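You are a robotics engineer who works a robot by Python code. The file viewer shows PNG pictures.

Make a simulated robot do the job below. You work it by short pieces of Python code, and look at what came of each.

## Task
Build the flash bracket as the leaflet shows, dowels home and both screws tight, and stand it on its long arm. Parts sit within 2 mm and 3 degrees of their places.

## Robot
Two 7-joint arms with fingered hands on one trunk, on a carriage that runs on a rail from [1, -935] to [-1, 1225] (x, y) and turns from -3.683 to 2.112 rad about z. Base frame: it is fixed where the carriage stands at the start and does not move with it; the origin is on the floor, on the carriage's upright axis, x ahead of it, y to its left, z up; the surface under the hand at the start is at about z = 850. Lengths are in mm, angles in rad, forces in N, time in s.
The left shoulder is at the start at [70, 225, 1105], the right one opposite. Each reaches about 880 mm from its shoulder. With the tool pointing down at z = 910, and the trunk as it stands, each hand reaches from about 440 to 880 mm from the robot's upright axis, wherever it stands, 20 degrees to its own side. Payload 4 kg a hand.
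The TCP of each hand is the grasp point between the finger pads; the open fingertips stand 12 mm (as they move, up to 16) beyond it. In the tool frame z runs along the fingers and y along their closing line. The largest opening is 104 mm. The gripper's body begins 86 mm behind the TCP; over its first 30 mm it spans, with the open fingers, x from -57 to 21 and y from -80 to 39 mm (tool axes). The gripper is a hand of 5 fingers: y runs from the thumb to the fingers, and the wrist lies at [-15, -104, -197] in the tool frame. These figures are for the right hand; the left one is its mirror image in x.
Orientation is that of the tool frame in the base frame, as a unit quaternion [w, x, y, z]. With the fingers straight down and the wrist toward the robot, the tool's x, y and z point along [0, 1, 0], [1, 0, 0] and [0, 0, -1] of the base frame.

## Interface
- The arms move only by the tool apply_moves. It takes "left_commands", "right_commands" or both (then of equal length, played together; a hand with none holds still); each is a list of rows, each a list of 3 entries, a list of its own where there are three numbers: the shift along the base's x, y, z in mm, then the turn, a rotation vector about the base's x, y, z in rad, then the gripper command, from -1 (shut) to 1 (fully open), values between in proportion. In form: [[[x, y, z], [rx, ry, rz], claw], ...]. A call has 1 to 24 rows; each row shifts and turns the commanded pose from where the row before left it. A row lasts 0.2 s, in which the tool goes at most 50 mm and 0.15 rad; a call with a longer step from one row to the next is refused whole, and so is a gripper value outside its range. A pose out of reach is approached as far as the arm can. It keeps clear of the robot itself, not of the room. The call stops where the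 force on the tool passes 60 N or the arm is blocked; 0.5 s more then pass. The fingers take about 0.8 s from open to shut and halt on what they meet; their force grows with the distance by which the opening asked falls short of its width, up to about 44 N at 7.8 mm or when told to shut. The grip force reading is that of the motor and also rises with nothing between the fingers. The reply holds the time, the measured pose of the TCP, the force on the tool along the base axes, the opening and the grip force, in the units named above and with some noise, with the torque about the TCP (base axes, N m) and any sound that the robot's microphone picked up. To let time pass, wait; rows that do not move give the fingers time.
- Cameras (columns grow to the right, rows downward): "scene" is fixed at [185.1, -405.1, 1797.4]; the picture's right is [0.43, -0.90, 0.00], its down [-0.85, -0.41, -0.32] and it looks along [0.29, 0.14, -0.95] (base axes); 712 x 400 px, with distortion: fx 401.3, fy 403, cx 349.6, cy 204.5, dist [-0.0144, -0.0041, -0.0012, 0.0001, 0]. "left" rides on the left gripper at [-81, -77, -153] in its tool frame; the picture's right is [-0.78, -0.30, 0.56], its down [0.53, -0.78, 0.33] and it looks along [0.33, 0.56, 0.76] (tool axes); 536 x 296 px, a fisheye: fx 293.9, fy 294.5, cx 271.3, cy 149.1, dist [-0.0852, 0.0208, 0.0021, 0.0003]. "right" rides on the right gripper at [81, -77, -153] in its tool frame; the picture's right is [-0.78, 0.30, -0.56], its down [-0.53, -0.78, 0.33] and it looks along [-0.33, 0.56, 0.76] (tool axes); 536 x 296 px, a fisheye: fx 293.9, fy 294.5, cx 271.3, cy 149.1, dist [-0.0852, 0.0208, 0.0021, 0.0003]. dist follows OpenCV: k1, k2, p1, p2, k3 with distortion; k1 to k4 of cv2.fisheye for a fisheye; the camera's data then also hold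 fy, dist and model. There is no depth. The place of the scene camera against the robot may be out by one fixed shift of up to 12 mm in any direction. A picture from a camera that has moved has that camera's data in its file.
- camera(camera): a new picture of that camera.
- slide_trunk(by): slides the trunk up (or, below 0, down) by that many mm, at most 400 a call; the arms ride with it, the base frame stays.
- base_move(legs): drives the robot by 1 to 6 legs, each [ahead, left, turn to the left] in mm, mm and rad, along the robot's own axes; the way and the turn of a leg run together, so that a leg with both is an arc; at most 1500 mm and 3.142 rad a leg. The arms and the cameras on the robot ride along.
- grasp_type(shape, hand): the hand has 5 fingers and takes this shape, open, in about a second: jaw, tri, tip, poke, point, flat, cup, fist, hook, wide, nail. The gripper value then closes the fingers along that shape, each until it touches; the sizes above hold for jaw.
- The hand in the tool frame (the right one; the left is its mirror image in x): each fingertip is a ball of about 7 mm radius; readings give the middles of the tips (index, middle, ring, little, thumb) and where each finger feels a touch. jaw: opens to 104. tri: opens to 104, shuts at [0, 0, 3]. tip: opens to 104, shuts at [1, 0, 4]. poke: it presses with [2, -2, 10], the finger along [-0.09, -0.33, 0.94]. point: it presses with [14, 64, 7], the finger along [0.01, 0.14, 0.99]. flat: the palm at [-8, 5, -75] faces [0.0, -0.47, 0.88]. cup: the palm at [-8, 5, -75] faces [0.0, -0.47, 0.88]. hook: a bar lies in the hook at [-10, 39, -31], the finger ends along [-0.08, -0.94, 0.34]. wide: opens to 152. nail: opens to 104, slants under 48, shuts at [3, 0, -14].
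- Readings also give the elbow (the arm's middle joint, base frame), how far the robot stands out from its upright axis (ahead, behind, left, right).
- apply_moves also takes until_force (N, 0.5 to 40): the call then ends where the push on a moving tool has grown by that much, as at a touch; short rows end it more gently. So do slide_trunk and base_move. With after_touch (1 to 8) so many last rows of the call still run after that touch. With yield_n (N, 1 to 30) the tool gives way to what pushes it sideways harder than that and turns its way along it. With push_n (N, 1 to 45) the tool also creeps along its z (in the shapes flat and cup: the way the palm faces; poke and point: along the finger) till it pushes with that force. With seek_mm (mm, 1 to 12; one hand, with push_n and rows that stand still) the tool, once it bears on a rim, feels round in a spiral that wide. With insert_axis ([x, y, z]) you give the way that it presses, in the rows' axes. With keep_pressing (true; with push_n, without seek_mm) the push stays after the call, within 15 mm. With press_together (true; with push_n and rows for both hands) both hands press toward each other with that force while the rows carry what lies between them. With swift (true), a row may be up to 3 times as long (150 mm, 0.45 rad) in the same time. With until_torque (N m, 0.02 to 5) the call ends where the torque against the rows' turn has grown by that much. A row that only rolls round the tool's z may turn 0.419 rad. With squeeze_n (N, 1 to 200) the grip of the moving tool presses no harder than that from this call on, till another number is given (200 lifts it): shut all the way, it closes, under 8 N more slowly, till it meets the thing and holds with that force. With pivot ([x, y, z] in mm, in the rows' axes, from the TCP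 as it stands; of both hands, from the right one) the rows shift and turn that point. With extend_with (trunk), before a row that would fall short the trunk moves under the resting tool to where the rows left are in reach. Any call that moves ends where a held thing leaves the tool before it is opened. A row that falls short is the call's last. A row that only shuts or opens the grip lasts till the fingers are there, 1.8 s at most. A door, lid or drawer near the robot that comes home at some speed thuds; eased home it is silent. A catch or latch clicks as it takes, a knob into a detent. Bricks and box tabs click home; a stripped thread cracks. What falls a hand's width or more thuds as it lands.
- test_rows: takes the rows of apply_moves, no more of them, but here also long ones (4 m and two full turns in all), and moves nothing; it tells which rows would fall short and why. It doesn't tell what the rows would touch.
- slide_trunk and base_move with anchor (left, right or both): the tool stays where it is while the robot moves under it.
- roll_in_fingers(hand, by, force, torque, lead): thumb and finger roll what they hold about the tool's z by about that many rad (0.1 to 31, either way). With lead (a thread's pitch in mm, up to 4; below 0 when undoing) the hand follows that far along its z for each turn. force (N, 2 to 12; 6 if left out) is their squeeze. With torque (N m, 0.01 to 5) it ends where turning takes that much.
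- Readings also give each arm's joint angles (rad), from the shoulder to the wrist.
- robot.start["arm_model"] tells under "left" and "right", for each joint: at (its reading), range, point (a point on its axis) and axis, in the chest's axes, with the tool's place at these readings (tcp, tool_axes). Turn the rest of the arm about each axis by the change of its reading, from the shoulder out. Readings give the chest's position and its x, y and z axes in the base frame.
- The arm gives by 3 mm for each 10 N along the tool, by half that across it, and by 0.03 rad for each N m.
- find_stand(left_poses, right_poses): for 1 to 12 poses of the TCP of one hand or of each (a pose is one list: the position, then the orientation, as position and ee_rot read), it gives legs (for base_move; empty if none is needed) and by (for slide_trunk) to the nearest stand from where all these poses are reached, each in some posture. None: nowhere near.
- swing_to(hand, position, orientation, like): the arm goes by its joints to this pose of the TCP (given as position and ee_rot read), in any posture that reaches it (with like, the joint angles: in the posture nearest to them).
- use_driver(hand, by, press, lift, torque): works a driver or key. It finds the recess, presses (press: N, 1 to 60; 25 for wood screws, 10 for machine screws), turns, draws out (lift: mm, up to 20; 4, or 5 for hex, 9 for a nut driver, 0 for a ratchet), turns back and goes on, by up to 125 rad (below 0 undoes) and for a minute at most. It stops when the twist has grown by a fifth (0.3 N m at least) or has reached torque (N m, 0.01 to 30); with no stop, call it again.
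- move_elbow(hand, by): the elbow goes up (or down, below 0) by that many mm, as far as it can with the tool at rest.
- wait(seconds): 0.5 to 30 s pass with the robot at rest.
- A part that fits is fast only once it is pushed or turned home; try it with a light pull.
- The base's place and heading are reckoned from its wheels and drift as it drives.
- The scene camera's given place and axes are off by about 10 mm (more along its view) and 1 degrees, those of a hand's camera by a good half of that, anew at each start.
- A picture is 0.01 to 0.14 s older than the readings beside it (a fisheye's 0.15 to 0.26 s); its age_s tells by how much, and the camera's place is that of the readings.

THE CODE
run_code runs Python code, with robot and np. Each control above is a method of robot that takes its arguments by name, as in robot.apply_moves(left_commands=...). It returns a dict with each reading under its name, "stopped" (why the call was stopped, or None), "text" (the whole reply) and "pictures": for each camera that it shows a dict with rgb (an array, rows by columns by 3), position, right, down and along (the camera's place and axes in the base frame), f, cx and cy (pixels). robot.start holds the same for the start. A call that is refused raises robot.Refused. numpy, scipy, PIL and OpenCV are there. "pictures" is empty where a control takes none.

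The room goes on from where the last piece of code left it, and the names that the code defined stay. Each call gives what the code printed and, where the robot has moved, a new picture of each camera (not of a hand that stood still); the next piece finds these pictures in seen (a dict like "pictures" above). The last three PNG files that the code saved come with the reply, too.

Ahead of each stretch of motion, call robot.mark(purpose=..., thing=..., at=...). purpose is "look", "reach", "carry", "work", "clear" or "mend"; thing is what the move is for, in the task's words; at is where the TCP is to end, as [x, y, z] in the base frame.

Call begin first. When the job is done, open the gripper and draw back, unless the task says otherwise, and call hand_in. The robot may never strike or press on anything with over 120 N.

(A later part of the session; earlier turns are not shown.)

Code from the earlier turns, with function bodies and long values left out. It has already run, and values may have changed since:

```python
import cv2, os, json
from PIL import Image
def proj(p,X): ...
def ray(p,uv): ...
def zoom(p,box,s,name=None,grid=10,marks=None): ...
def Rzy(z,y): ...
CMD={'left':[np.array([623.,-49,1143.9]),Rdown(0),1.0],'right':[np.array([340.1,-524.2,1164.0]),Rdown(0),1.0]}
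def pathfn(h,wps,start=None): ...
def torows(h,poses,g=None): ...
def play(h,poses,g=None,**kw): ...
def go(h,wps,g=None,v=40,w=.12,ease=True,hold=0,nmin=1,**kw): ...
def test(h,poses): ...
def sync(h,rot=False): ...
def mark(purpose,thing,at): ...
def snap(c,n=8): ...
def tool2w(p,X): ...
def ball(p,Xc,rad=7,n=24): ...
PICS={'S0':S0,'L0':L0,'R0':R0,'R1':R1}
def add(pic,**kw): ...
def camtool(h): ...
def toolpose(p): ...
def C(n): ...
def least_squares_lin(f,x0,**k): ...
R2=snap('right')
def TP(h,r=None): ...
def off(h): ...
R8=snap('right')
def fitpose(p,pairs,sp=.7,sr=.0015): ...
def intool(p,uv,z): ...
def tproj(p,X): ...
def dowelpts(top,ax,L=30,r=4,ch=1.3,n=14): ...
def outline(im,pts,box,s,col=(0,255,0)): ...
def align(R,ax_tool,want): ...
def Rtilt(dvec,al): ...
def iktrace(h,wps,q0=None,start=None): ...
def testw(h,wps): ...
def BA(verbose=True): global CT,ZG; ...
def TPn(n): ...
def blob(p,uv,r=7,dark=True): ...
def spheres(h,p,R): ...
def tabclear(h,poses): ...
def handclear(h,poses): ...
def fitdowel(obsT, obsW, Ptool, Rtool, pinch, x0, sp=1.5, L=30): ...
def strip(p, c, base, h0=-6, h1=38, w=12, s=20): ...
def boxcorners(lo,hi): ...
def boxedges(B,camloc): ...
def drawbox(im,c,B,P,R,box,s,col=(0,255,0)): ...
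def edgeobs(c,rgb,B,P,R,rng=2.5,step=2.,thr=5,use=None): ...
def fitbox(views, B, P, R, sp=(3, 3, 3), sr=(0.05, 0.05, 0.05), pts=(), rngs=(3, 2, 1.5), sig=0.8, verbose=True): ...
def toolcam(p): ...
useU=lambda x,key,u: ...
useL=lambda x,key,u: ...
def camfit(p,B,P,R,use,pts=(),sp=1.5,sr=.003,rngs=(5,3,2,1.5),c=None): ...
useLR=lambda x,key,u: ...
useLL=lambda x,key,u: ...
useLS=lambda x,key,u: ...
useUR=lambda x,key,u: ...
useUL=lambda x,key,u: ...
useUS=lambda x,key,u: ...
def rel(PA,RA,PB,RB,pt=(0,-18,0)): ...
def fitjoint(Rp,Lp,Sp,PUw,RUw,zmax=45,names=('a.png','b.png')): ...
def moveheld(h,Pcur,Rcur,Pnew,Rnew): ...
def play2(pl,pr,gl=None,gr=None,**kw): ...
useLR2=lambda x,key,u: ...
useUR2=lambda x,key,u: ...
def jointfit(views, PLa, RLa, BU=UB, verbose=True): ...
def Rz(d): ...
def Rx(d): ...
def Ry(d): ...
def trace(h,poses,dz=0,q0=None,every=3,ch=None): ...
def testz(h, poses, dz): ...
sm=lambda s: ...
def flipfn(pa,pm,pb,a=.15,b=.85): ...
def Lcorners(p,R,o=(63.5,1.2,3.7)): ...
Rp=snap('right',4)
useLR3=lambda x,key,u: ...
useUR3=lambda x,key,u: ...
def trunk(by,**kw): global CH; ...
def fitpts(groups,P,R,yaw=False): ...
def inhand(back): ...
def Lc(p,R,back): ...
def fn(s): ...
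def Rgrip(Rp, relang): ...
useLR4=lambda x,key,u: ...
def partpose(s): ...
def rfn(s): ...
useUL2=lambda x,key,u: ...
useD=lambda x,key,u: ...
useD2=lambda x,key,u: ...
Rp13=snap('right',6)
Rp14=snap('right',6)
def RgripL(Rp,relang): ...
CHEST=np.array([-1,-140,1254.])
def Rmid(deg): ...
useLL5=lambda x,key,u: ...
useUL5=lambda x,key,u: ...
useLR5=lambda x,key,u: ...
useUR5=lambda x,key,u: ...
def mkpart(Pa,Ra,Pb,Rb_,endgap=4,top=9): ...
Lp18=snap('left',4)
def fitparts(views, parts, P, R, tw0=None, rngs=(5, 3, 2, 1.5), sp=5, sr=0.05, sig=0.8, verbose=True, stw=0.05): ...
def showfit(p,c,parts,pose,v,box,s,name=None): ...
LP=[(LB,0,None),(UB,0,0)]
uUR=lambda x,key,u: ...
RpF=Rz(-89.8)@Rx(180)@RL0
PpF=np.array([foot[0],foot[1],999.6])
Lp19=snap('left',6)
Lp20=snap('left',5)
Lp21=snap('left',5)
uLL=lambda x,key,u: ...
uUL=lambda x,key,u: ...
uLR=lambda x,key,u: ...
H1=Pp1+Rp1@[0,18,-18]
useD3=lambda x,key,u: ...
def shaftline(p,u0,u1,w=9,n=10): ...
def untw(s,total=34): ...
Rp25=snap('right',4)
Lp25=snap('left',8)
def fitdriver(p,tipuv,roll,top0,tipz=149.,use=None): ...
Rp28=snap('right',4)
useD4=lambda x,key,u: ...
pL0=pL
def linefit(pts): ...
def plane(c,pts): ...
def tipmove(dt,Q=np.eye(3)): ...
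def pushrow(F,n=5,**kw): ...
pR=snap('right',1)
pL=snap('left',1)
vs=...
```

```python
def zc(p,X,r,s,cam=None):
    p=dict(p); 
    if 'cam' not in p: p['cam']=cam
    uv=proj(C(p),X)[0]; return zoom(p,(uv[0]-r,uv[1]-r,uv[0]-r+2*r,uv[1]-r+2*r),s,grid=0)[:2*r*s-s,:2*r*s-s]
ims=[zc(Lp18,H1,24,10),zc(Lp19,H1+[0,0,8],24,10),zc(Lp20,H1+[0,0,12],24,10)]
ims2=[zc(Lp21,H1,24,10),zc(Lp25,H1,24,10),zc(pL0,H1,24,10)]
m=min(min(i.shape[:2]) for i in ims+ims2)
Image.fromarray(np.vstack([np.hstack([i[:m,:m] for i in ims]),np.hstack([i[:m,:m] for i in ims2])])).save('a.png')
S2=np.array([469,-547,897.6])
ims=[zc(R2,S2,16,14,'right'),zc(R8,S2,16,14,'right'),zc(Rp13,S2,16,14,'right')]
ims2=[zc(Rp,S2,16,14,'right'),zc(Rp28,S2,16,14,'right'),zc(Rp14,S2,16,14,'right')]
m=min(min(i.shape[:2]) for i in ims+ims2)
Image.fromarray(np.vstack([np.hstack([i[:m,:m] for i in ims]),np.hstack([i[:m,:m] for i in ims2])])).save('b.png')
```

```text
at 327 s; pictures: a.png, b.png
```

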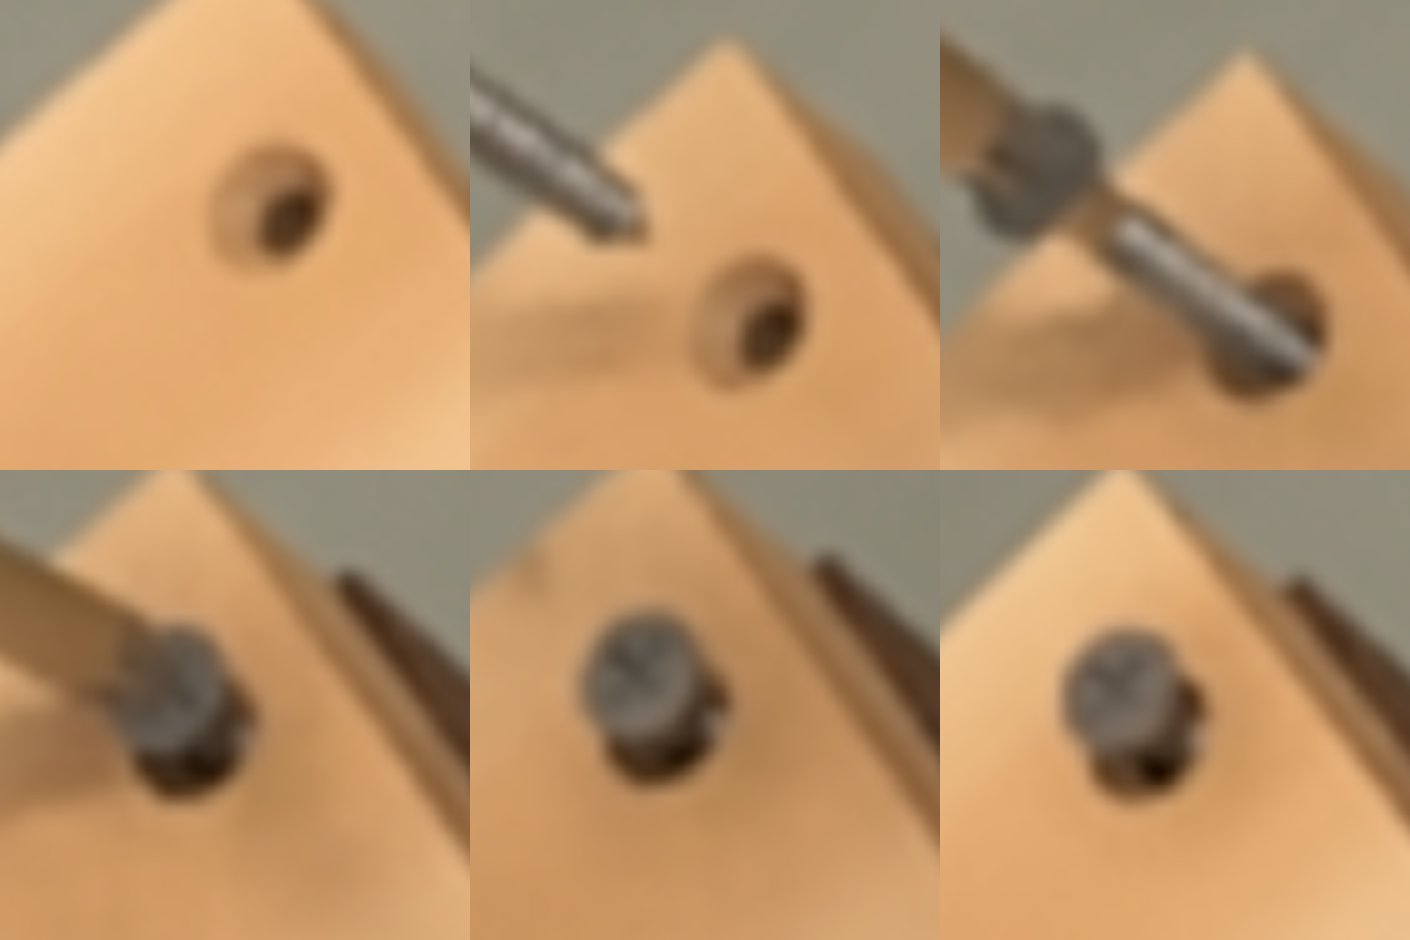

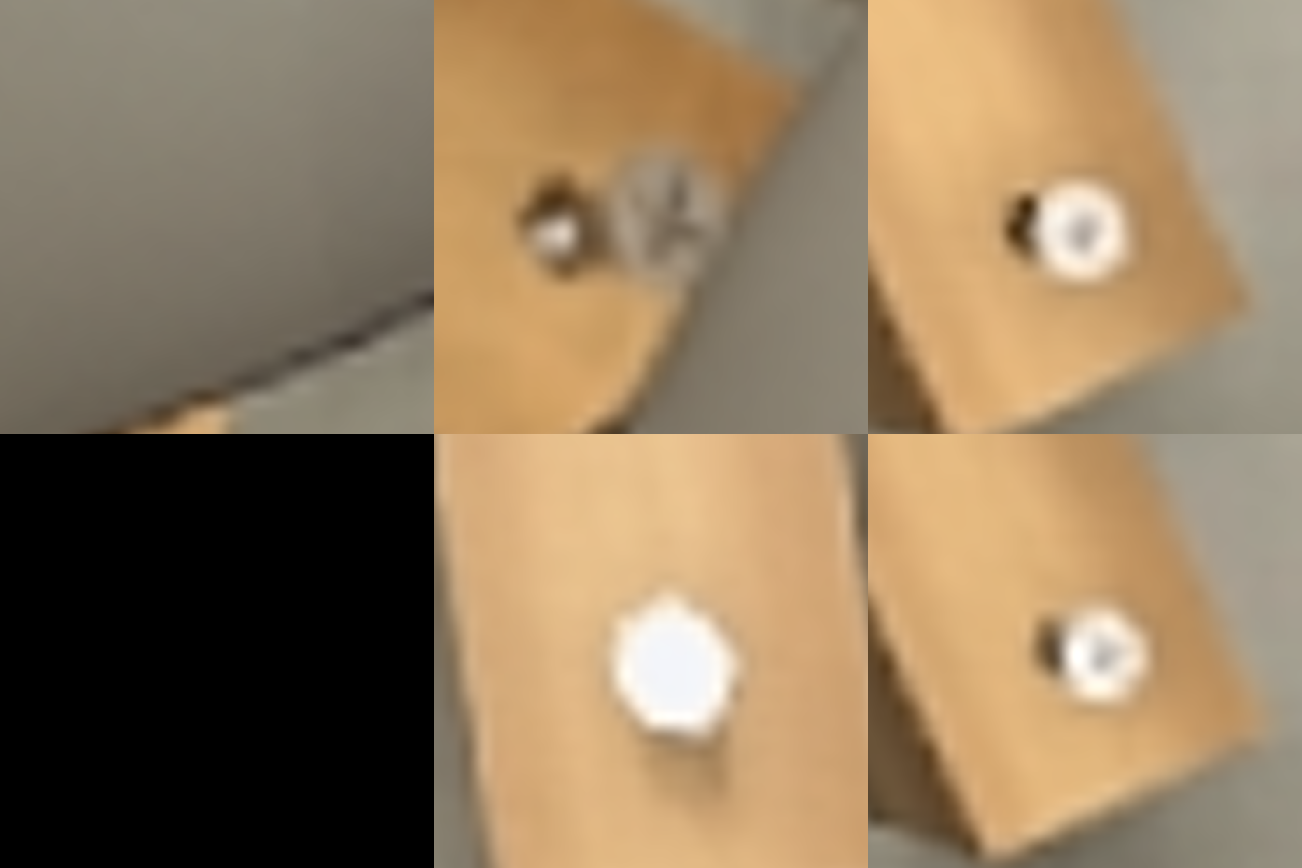

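```python
cL=C(Lp25); cR=C(Rp25)
(Pf,Rf),pose=fitparts([(cL,Lp25['rgb'],[uLL,uUL],3),(cR,Rp25['rgb'],[uLR,uUR],3)],LP,PpF,RpF,tw0=[1.7])
print(Pf,Rf)
a=showfit(Lp25,cL,LP,pose,0,(290,45,460,215),6,'a.png')
b=showfit(Rp25,cR,LP,pose,1,(130,130,260,260),7,'b.png')
```

```text
d [ 2.01 -0.4  -0.62] deg [ 0.1  -0.47 -0.98] sd [0.13 0.12 0.16] twist [1.91] sd [0.15] cam [array([-0.6,  0.1,  1.4]), array([ 1.3, -0.2, -1.6])]
[(0, 0, 141, 0.12), (0, 1, 189, 0.08), (1, 0, 140, 0.12), (1, 1, 237, 0.1)]
[ 458.361 -183.249  998.98 ] [[ 1.    -0.014  0.008]
 [-0.014 -1.     0.002]
 [ 0.008 -0.002 -1.   ]]
at 327 s; pictures: a.png, b.png
```

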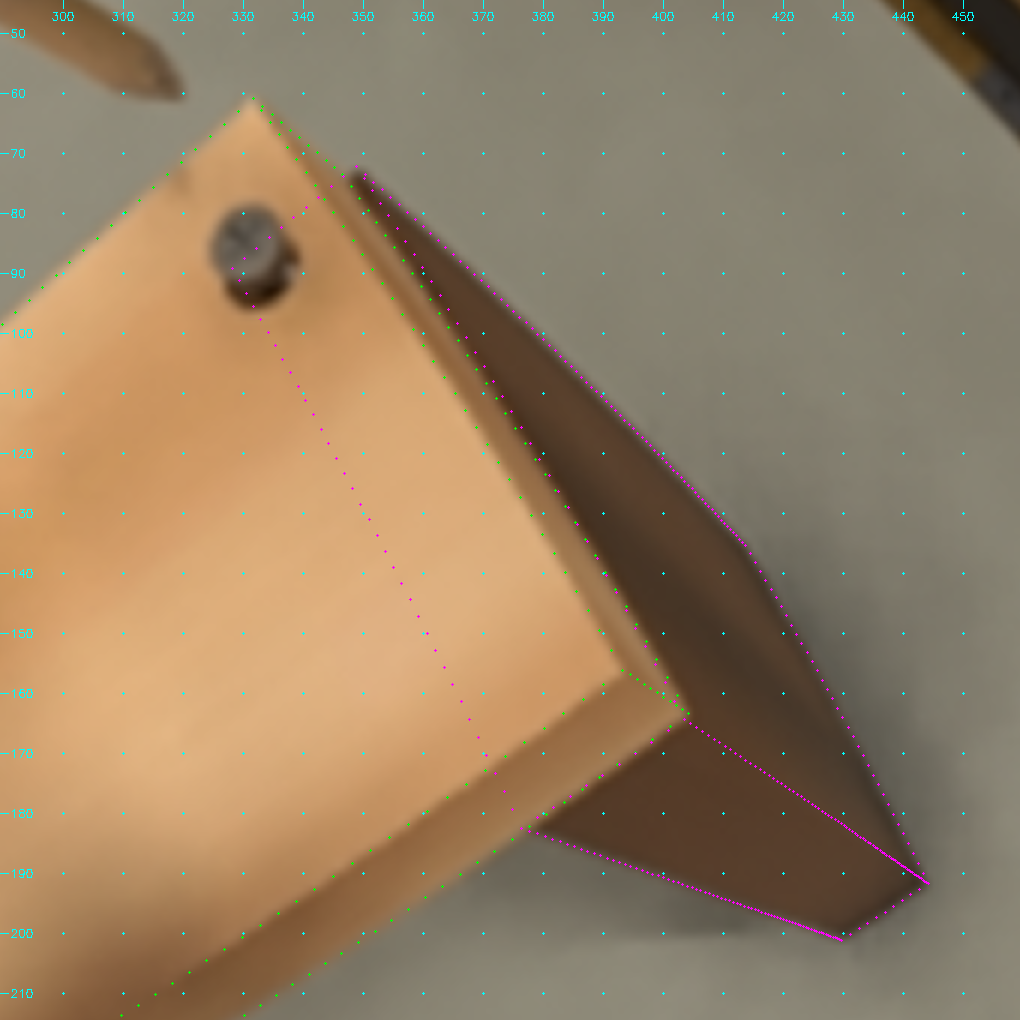

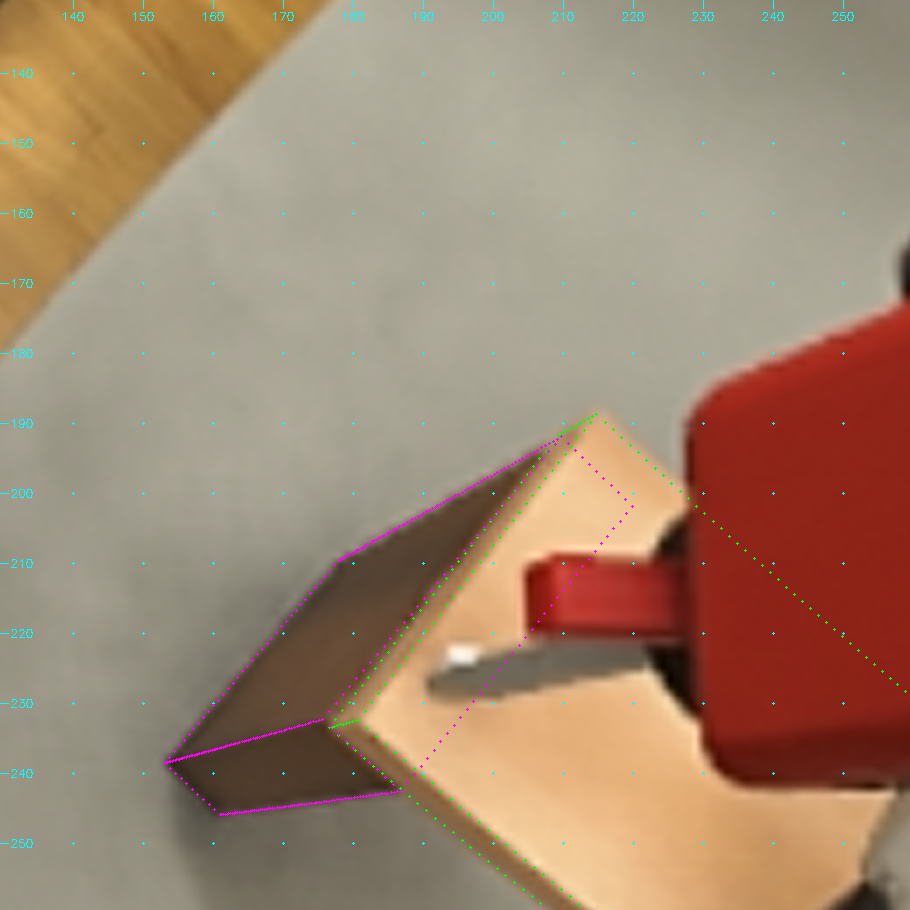

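```python
def partray(c,pose,v,uv):
    P,R=pose(0,v); o=(c['position']-P)@R; d=ray(c,uv)@R; return o,d
def circ(c,pose,v,cen,r,n=40):
    P,R=pose(0,v); t=np.linspace(0,2*np.pi,n,endpoint=False); X=np.array(cen)+np.c_[r*np.cos(t),r*np.sin(t),0*t]; return proj(c,P+X@R.T)
def dots(im,uv,box,s,col):
    for u in (uv-np.array(box[:2])+.5)*s-.5: cv2.circle(im,(int(round(u[0])),int(round(u[1]))),1,col,-1)
outs=[]
for p,tw in ((Lp19,0),(Lp20,0),(Lp25,1.7),(pL0,1.7)):
    c=C(p); (Pq,Rq),ps=fitparts([(c,p['rgb'],[uLL,uUL],.5)],LP,PpF,RpF,tw0=[tw])
    uv=circ(c,ps,0,(0,18,-18),.01).mean(0); box=(int(uv[0])-16,int(uv[1])-18,int(uv[0])+14,int(uv[1])+12)
    im=zoom(p,box,20,grid=5); dots(im,circ(c,ps,0,(0,18,-18),4.1),box,20,(0,255,0)); dots(im,circ(c,ps,0,(0,18,-16),2.2),box,20,(0,255,0))
    if tw: dots(im,circ(c,ps,0,(-1.2,18,-22.3),3.8),box,20,(255,0,255))
    outs.append(im)
Image.fromarray(np.vstack([np.hstack(outs[:2]),np.hstack(outs[2:])])).save('a.png')
```

```text
d [1.8  0.19 0.2 ] deg [-0.36 -0.17 -0.33] sd [0.17 0.15 0.19] twist [-1.86] sd [0.18] cam [array([0., 0., 0.])]
[(0, 0, 138, 0.11), (0, 1, 184, 0.06)]
d [1.07 0.06 0.27] deg [-0.01 -0.14 -0.07] sd [0.17 0.15 0.19] twist [-1.05] sd [0.18] cam [array([0., 0., 0.])]
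[(0, 0, 140, 0.1), (0, 1, 182, 0.07)]
d [ 1.87 -0.2   0.99] deg [ 0.11 -0.62 -0.93] sd [0.16 0.15 0.19] twist [1.71] sd [0.18] cam [array([ 0., -0.,  0.])]
[(0, 0, 141, 0.11), (0, 1, 190, 0.05)]
d [ 1.6  -0.57 -0.9 ] deg [ 0.26 -0.54  0.83] sd [0.16 0.15 0.19] twist [1.7] sd [0.17] cam [array([ 0., -0., -0.])]
[(0, 0, 141, 0.1), (0, 1, 192, 0.06)]
at 327 s; pictures: a.png
```

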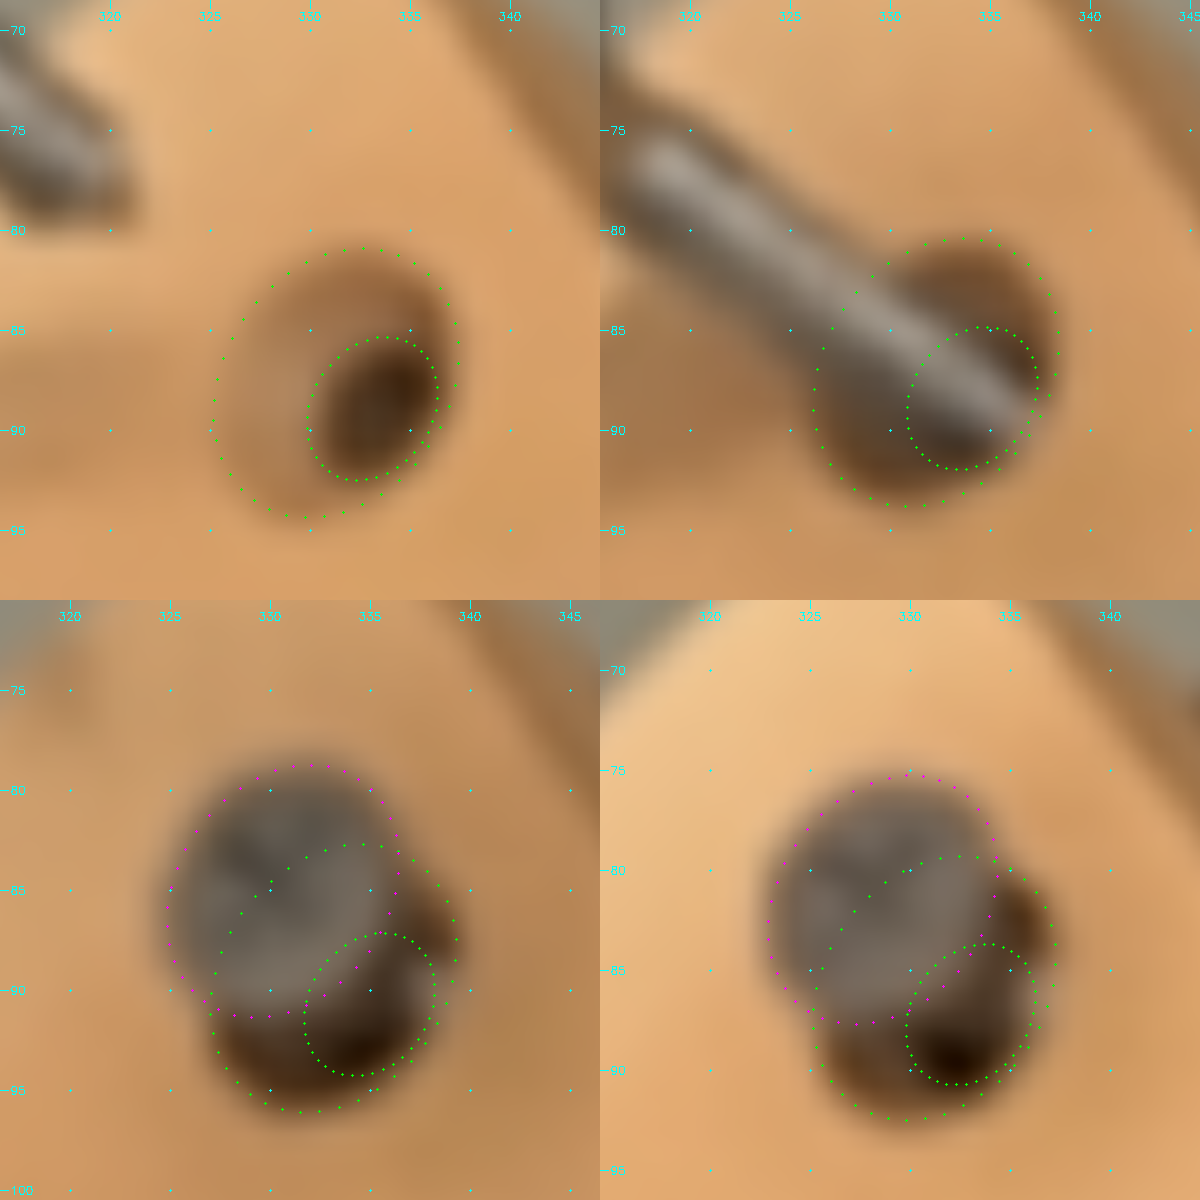

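```python
def turnrows(h,piv,deg,n):
    p0,R0=CMD[h][:2]; return [(piv+Rz(deg*k/n)@(p0-piv),Rz(deg*k/n)@R0) for k in range(1,n+1)]
piv=CMD['right'][0]+CMD['right'][1]@np.array([-13.5,1.5,149.5]); PIVR=piv.copy()
ps=turnrows('right',piv,20,5)
print(handclear('right',turnrows('right',piv,90,9)),handclear('right',ps))
mark('mend','first screw',ps[-1][0])
r=play('right',ps+[ps[-1]]*2,push_n=36,keep_pressing=True); print('left',r['left_force'],r['left_ft_torque'])
pR=snap('right',1); pL=snap('left',4)
def twist(p,tw=1.):
    c=C(p); (Pq,Rq),ps=fitparts([(c,p['rgb'],[uLL,uUL],.5)],LP,PpF,RpF,tw0=[tw]); return c,ps
def headview(p,name,tw=1.,off=-1.2,h=4.3):
    c,ps=twist(p,tw); uv=circ(c,ps,0,(0,18,-18),.01).mean(0); box=(int(uv[0])-26,int(uv[1])-30,int(uv[0])+24,int(uv[1])+14)
    im=zoom(p,box,18,grid=5); dots(im,circ(c,ps,0,(0,18,-18),4.1),box,18,(0,255,0)); dots(im,circ(c,ps,0,(off,18,-18-h),3.9),box,18,(255,0,255)); Image.fromarray(im).save(name); return ps(0)
zoom(pR,(170,90,400,296),4,'a.png'); print(headview(pL,'b.png'))
```

```text
38 44
t 329.2 stopped: None ["right joints allow a turn about the tool's z of: [3.665, -2.793]"]
  right [ 438.6 -200.2 1166.2] d [-3.5 -0.9 -4.1] drot [ 0.19 -0.82 -0.37] F [-4.0, 0.0, 33.0] T [-0.14, 0.08, -0.03] w 26.4 gf 44.1
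    q [1.299, 0.634, -0.881, 2.002, 1.663, -1.515, -0.173] elb [349.4, -554.9, 1191.5] {'right_mean force': [-4.17, -0.98, 33.39], 'right_still pressing with': 36, 'right_fingertips': [[6.7, 6.3, -0.2], [-10.7, 27.7, 2.5], [-27.9, 26.7, 0.4], [-46.3, 19.6, -12.4], [-5.8, -22.0, 1.0]], 'right_touch': [[0.7, 6.3, 5.0], [-11.0, 24.2, 3.1], [-27.7, 23.6, -0.3], [-45.0, 18.9, -69.0], [-5.8, -17.7, 0.7]]}
left [4.5, -1.9, -4.1] [-0.06, -0.01, -0.09]
d [ 0.01 -1.35 -0.11] deg [ 0.08 -1.08  0.12] sd [0.17 0.15 0.19] twist [1.61] sd [0.17] cam [array([ 0., -0., -0.])]
[(0, 0, 143, 0.11), (0, 1, 185, 0.05)]
(array([ 456.362, -184.204,  999.487]), array([[ 1.   ,  0.006,  0.019],
       [ 0.006, -1.   ,  0.001],
       [ 0.019, -0.001, -1.   ]]))
at 329 s; pictures: scene, right, a.png, b.png
```

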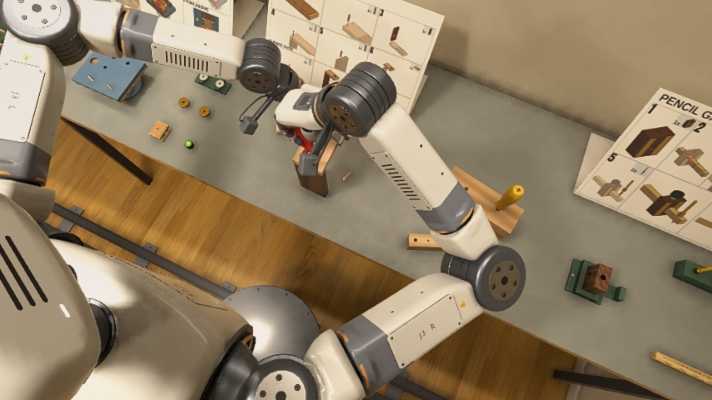

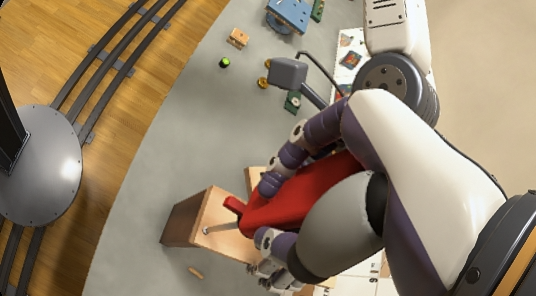

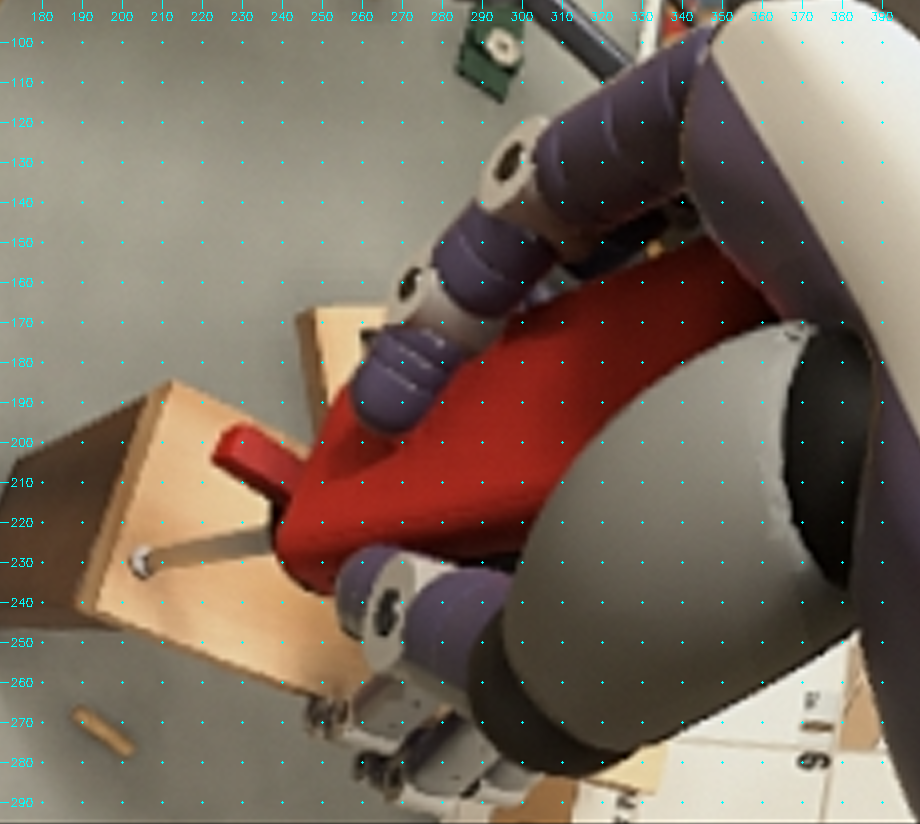

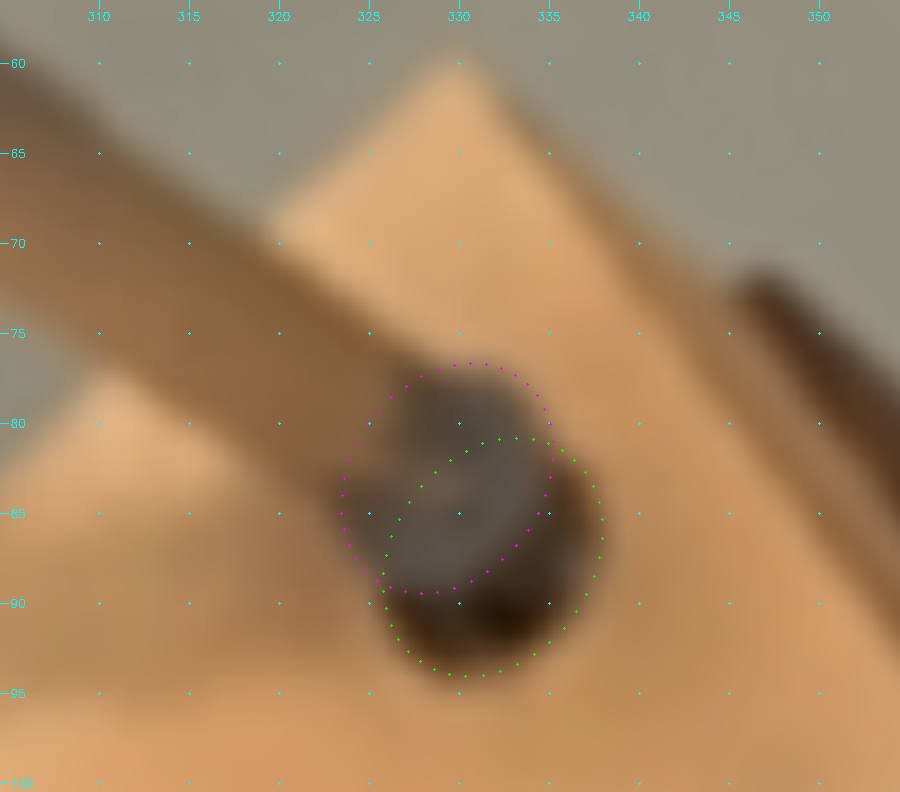

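```python
pivL=np.array([456.4,-166.2,1008.])
ps=turnrows('left',pivL,-4,4)
mark('mend','long arm',ps[-1][0])
r=play('left',ps+[ps[-1]]*2); print('right',r['right_force'],r['right_ft_torque'],r.get('right_still pressing with'))
pL=snap('left',4); print(headview(pL,'b.png'))
```

```text
t 330.5 stopped: None ["left joints allow a turn about the tool's z of: [1.92, -0.175]"]
  left [ 536.9 -181.2 1013.5] d [1.5 2.7 1.8] drot [ 0.07 -0.41  0.26] F [5.9, 2.1, -4.2] T [0.07, -0.03, 0.12] w 51.9 gf 44.2
    q [1.726, 0.393, -1.92, 1.62, 1.911, -0.642, -0.646] elb [387.5, 200.1, 1300.6] {'left_mean force': [5.71, 2.36, -3.49], 'left_fingertips': [[-6.1, 42.8, 4.1], [12.1, 42.4, 2.6], [28.4, 41.8, 0.1], [42.8, 38.2, -12.6], [-2.0, -35.0, 3.5]], 'left_touch': [[-4.9, 38.8, 3.9], [12.3, 38.7, 3.6], [28.0, 38.8, 0.3], None, [-1.5, -31.3, 1.4]]}
right [-4.9, -0.5, 32.7] [-0.19, 0.13, -0.03] 36
d [ 0.08 -0.81  0.65] deg [ 0.08 -1.29 -1.38] sd [0.17 0.15 0.19] twist [1.59] sd [0.17] cam [array([ 0., -0.,  0.])]
[(0, 0, 147, 0.1), (0, 1, 193, 0.07)]
(array([ 456.434, -183.657, 1000.252]), array([[ 1.   , -0.021,  0.023],
       [-0.021, -1.   ,  0.001],
       [ 0.022, -0.002, -1.   ]]))
at 331 s; pictures: scene, left, b.png
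```

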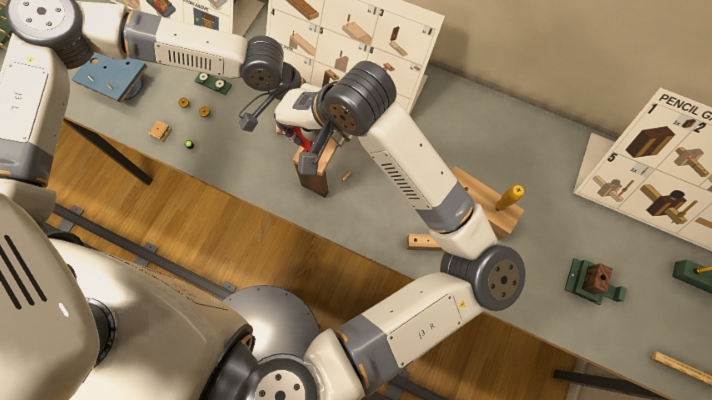

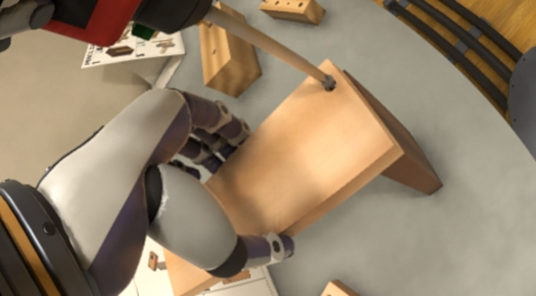

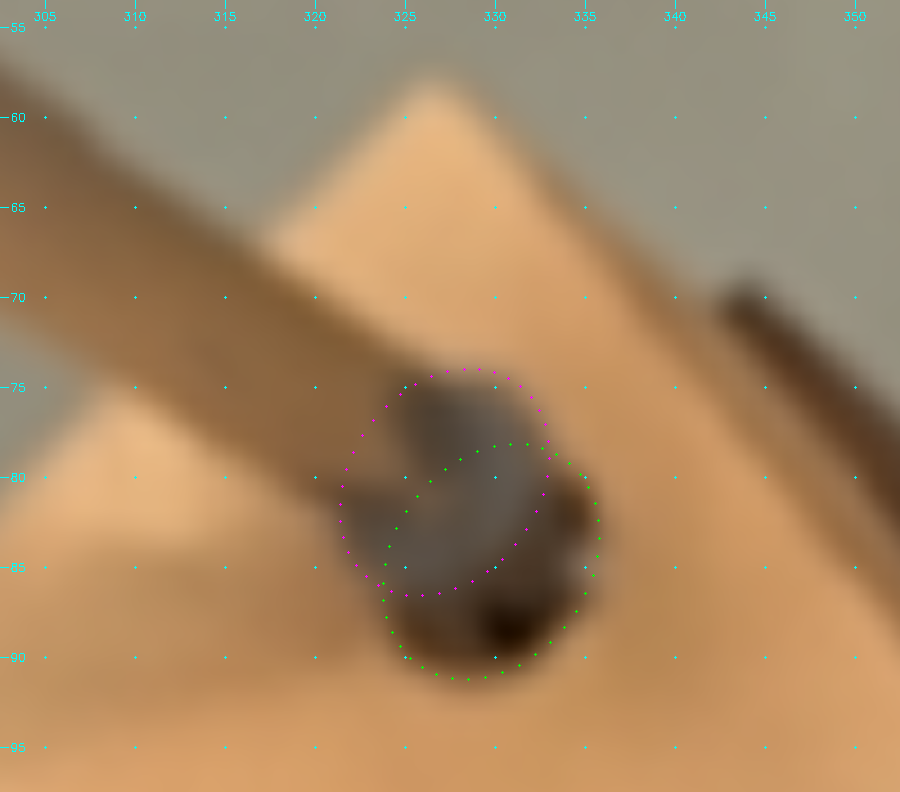

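```python
a=zoom(Lp20,(295,52,345,97),20,grid=5); b=zoom(Lp19,(255,25,330,90),13,grid=5)
Image.fromarray(a).save('a.png'); Image.fromarray(b).save('b.png')
for nm in ['Lp14','Lp15','Lp16','Lp17','Lp18']:
    print(nm,proj(C(globals()[nm]),[[452,-391,1070],[452,-391,1025],[448,-492,930]]).round(0).tolist())
# leaflet views
best=[]
for k,v in list(globals().items())+list(PICS.items()):
    if isinstance(v,dict) and 'rgb' in v and 'position' in v and 'model' in v and v['model']=='fisheye':
        X=np.array([770,-120,1030.]); d=X-v['position']; 
        if d@v['along']>0:
            uv=proj(v,X)[0]
            if 20<uv[0]<516 and 20<uv[1]<276: best.append((round(np.linalg.norm(d)),k,uv.round(0)))
print(sorted(best,key=lambda t:t[0])[:25])
```

```text
Lp14 [[121.0, 90.0], [146.0, 71.0], [200.0, -4.0]]
Lp15 [[119.0, 94.0], [143.0, 75.0], [196.0, -0.0]]
Lp16 [[280.0, -97.0], [286.0, -61.0], [272.0, -20.0]]
Lp17 [[279.0, -98.0], [285.0, -62.0], [271.0, -21.0]]
Lp18 [[215.0, -48.0], [247.0, -26.0], [278.0, -14.0]]
[(349, 'L0', array([334.,  82.])), (349, 'L4', array([334.,  82.])), (349, 'L12', array([334.,  82.])), (349, 'L15', array([334.,  82.])), (349, 'L0', array([334.,  82.])), (349, 'L15', array([334.,  82.])), (384, 'Rp7', array([421., 242.])), (385, 'Rp8', array([425., 241.])), (385, 'R62', array([425., 241.])), (459, 'R41', array([498.,  69.])), (459, 'R44', array([498.,  69.])), (459, 'cr', array([498.,  66.])), (459, 'R45', array([498.,  69.])), (459, 'R41', array([498.,  69.])), (461, 'Lp4', array([167.,  45.])), (492, 'Rp', array([434.,  93.])), (492, 'R60', array([434.,  93.])), (497, 'RpA', array([408., 161.])), (498, 'RpB', array([407., 161.])), (499, 'Rp2', array([421.,  99.])), (517, 'L38', array([218.,  90.])), (517, 'L39', array([219.,  89.])), (517, 'L40',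 array([219.,  90.])), (517, 'L41', array([219.,  90.])), (517, 'Rp21', array([378., 187.]))]
at 331 s; pictures: a.png, b.png
```

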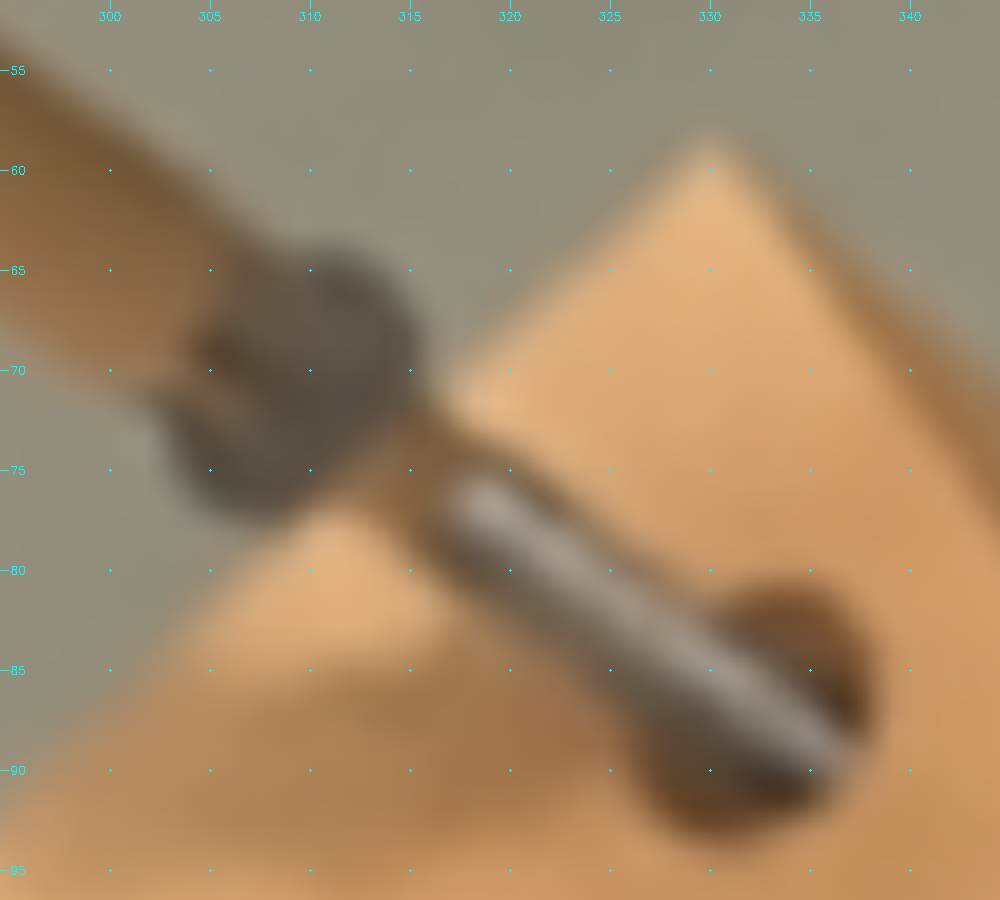

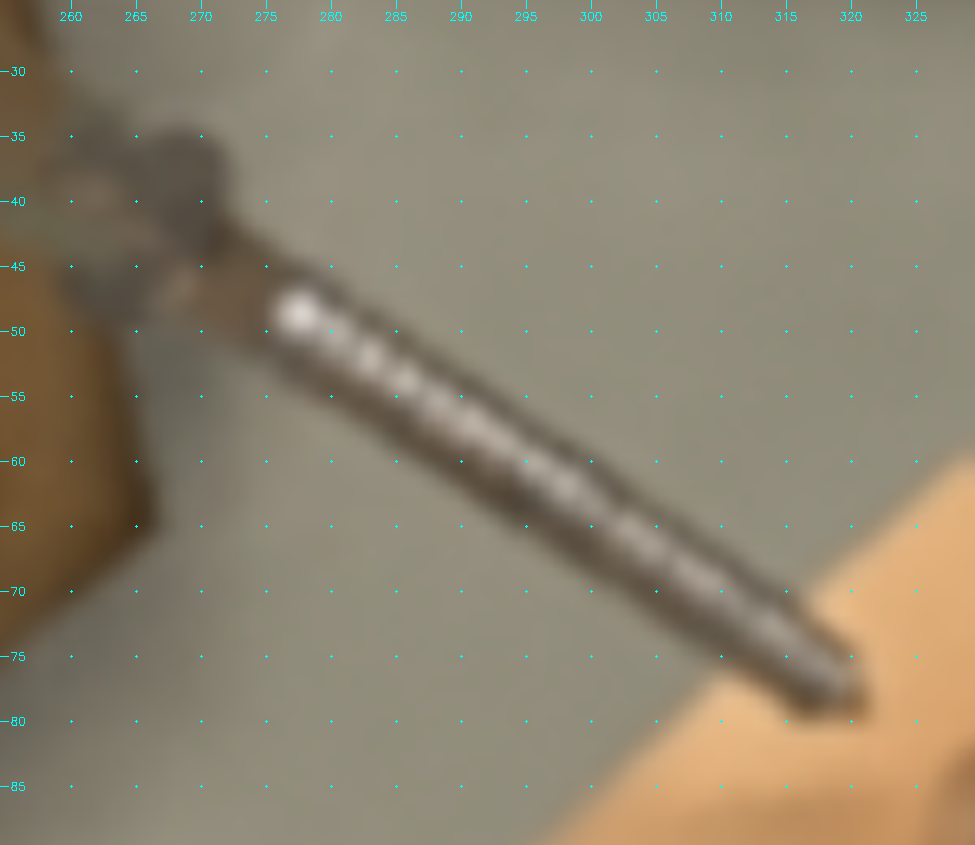

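```python
allp=turnrows('right',PIVR,150,15); print(handclear('right',allp)); test('right',allp)
trace('right',allp,ch=CHEST)
ps=turnrows('right',PIVR,30,6)
mark('mend','first screw',ps[-1][0])
r=play('right',ps+[ps[-1]]*1,push_n=36,keep_pressing=True); print('left',r['left_force'],r['left_ft_torque'])
pR=snap('right',1); pL=snap('left',4)
zoom(pR,(170,90,400,296),4,'a.png'); print(headview(pL,'b.png'))
```

```text
31
every row is in reach
right fingertips at the last pose, as now bent (base frame): [[469.0, -224.0, 1148.0], [443.0, -230.0, 1145.0], [429.0, -220.0, 1148.0], [419.0, -205.0, 1161.0], [477.0, -194.0, 1148.0]]
[ 442. -202. 1170.] q [ 1.31  0.6  -0.86  1.91  1.77 -1.58 -0.37] err 0.0 elb [ 352. -543. 1191.] wr [ 462. -301. 1370.]
[ 444. -210. 1170.] q [ 1.32  0.49 -0.85  1.71  1.95 -1.81 -0.86] err 0.0 elb [ 370. -511. 1189.] wr [ 510. -286. 1370.]
[ 450. -217. 1170.] q [ 1.43  0.4  -1.    1.53  2.1  -2.01 -1.34] err 0.0 elb [ 387. -483. 1219.] wr [ 545. -249. 1370.]
[ 458. -219. 1170.] q [ 1.78  0.36 -1.53  1.42  2.32 -2.01 -2.  ] err 0.0 elb [ 387. -467. 1322.] wr [ 556. -199. 1370.]
[ 466. -217. 1170.] q [ 2.03  0.23 -1.89  1.4   2.35 -2.01 -2.63] err 0.0 elb [ 373. -423. 1396.] wr [ 541. -151. 1370.]
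[ 470. -214. 1170.] q [ 2.09  0.17 -1.95  1.44  2.24 -2.01 -2.97] err 0.0 elb [ 366. -404. 1416.] wr [ 519. -126. 1370.]
t 332.5 stopped: None ["right joints allow a turn about the tool's z of: [4.189, -2.269]"]
  right [ 436.6 -206.4 1165.6] d [-5.9  1.4 -4.7] drot [ 0.61 -0.48 -0.86] F [-4.2, -0.7, 31.3] T [0.06, -0.03, -0.21] w 27.5 gf 44.1
    q [1.288, 0.548, -0.859, 1.815, 1.89, -1.686, -0.702] elb [359.0, -528.6, 1183.6] {'right_still pressing with': 36, 'right_fingertips': [[8.0, 12.9, 0.6], [-13.9, 29.3, 2.7], [-27.8, 22.8, 0.1], [-42.5, 21.5, -11.6], [8.4, -15.9, 0.4]], 'right_touch': [[4.2, 12.1, 2.8], [-12.4, 26.2, 2.9], [-26.6, 18.8, -0.2], None, [7.0, -12.5, 1.1]]}
left [4.7, 1.7, -3.1] [0.0, -0.02, 0.24]
d [ 0.06 -0.75  0.57] deg [ 0.06 -1.37 -1.44] sd [0.17 0.15 0.19] twist [1.63] sd [0.17] cam [array([ 0., -0.,  0.])]
[(0, 0, 149, 0.13), (0, 1, 189, 0.07)]
(array([ 456.413, -183.599, 1000.166]), array([[ 0.999, -0.022,  0.024],
       [-0.022, -1.   ,  0.001],
       [ 0.024, -0.001, -1.   ]]))
at 332 s; pictures: scene, right, a.png, b.png
```

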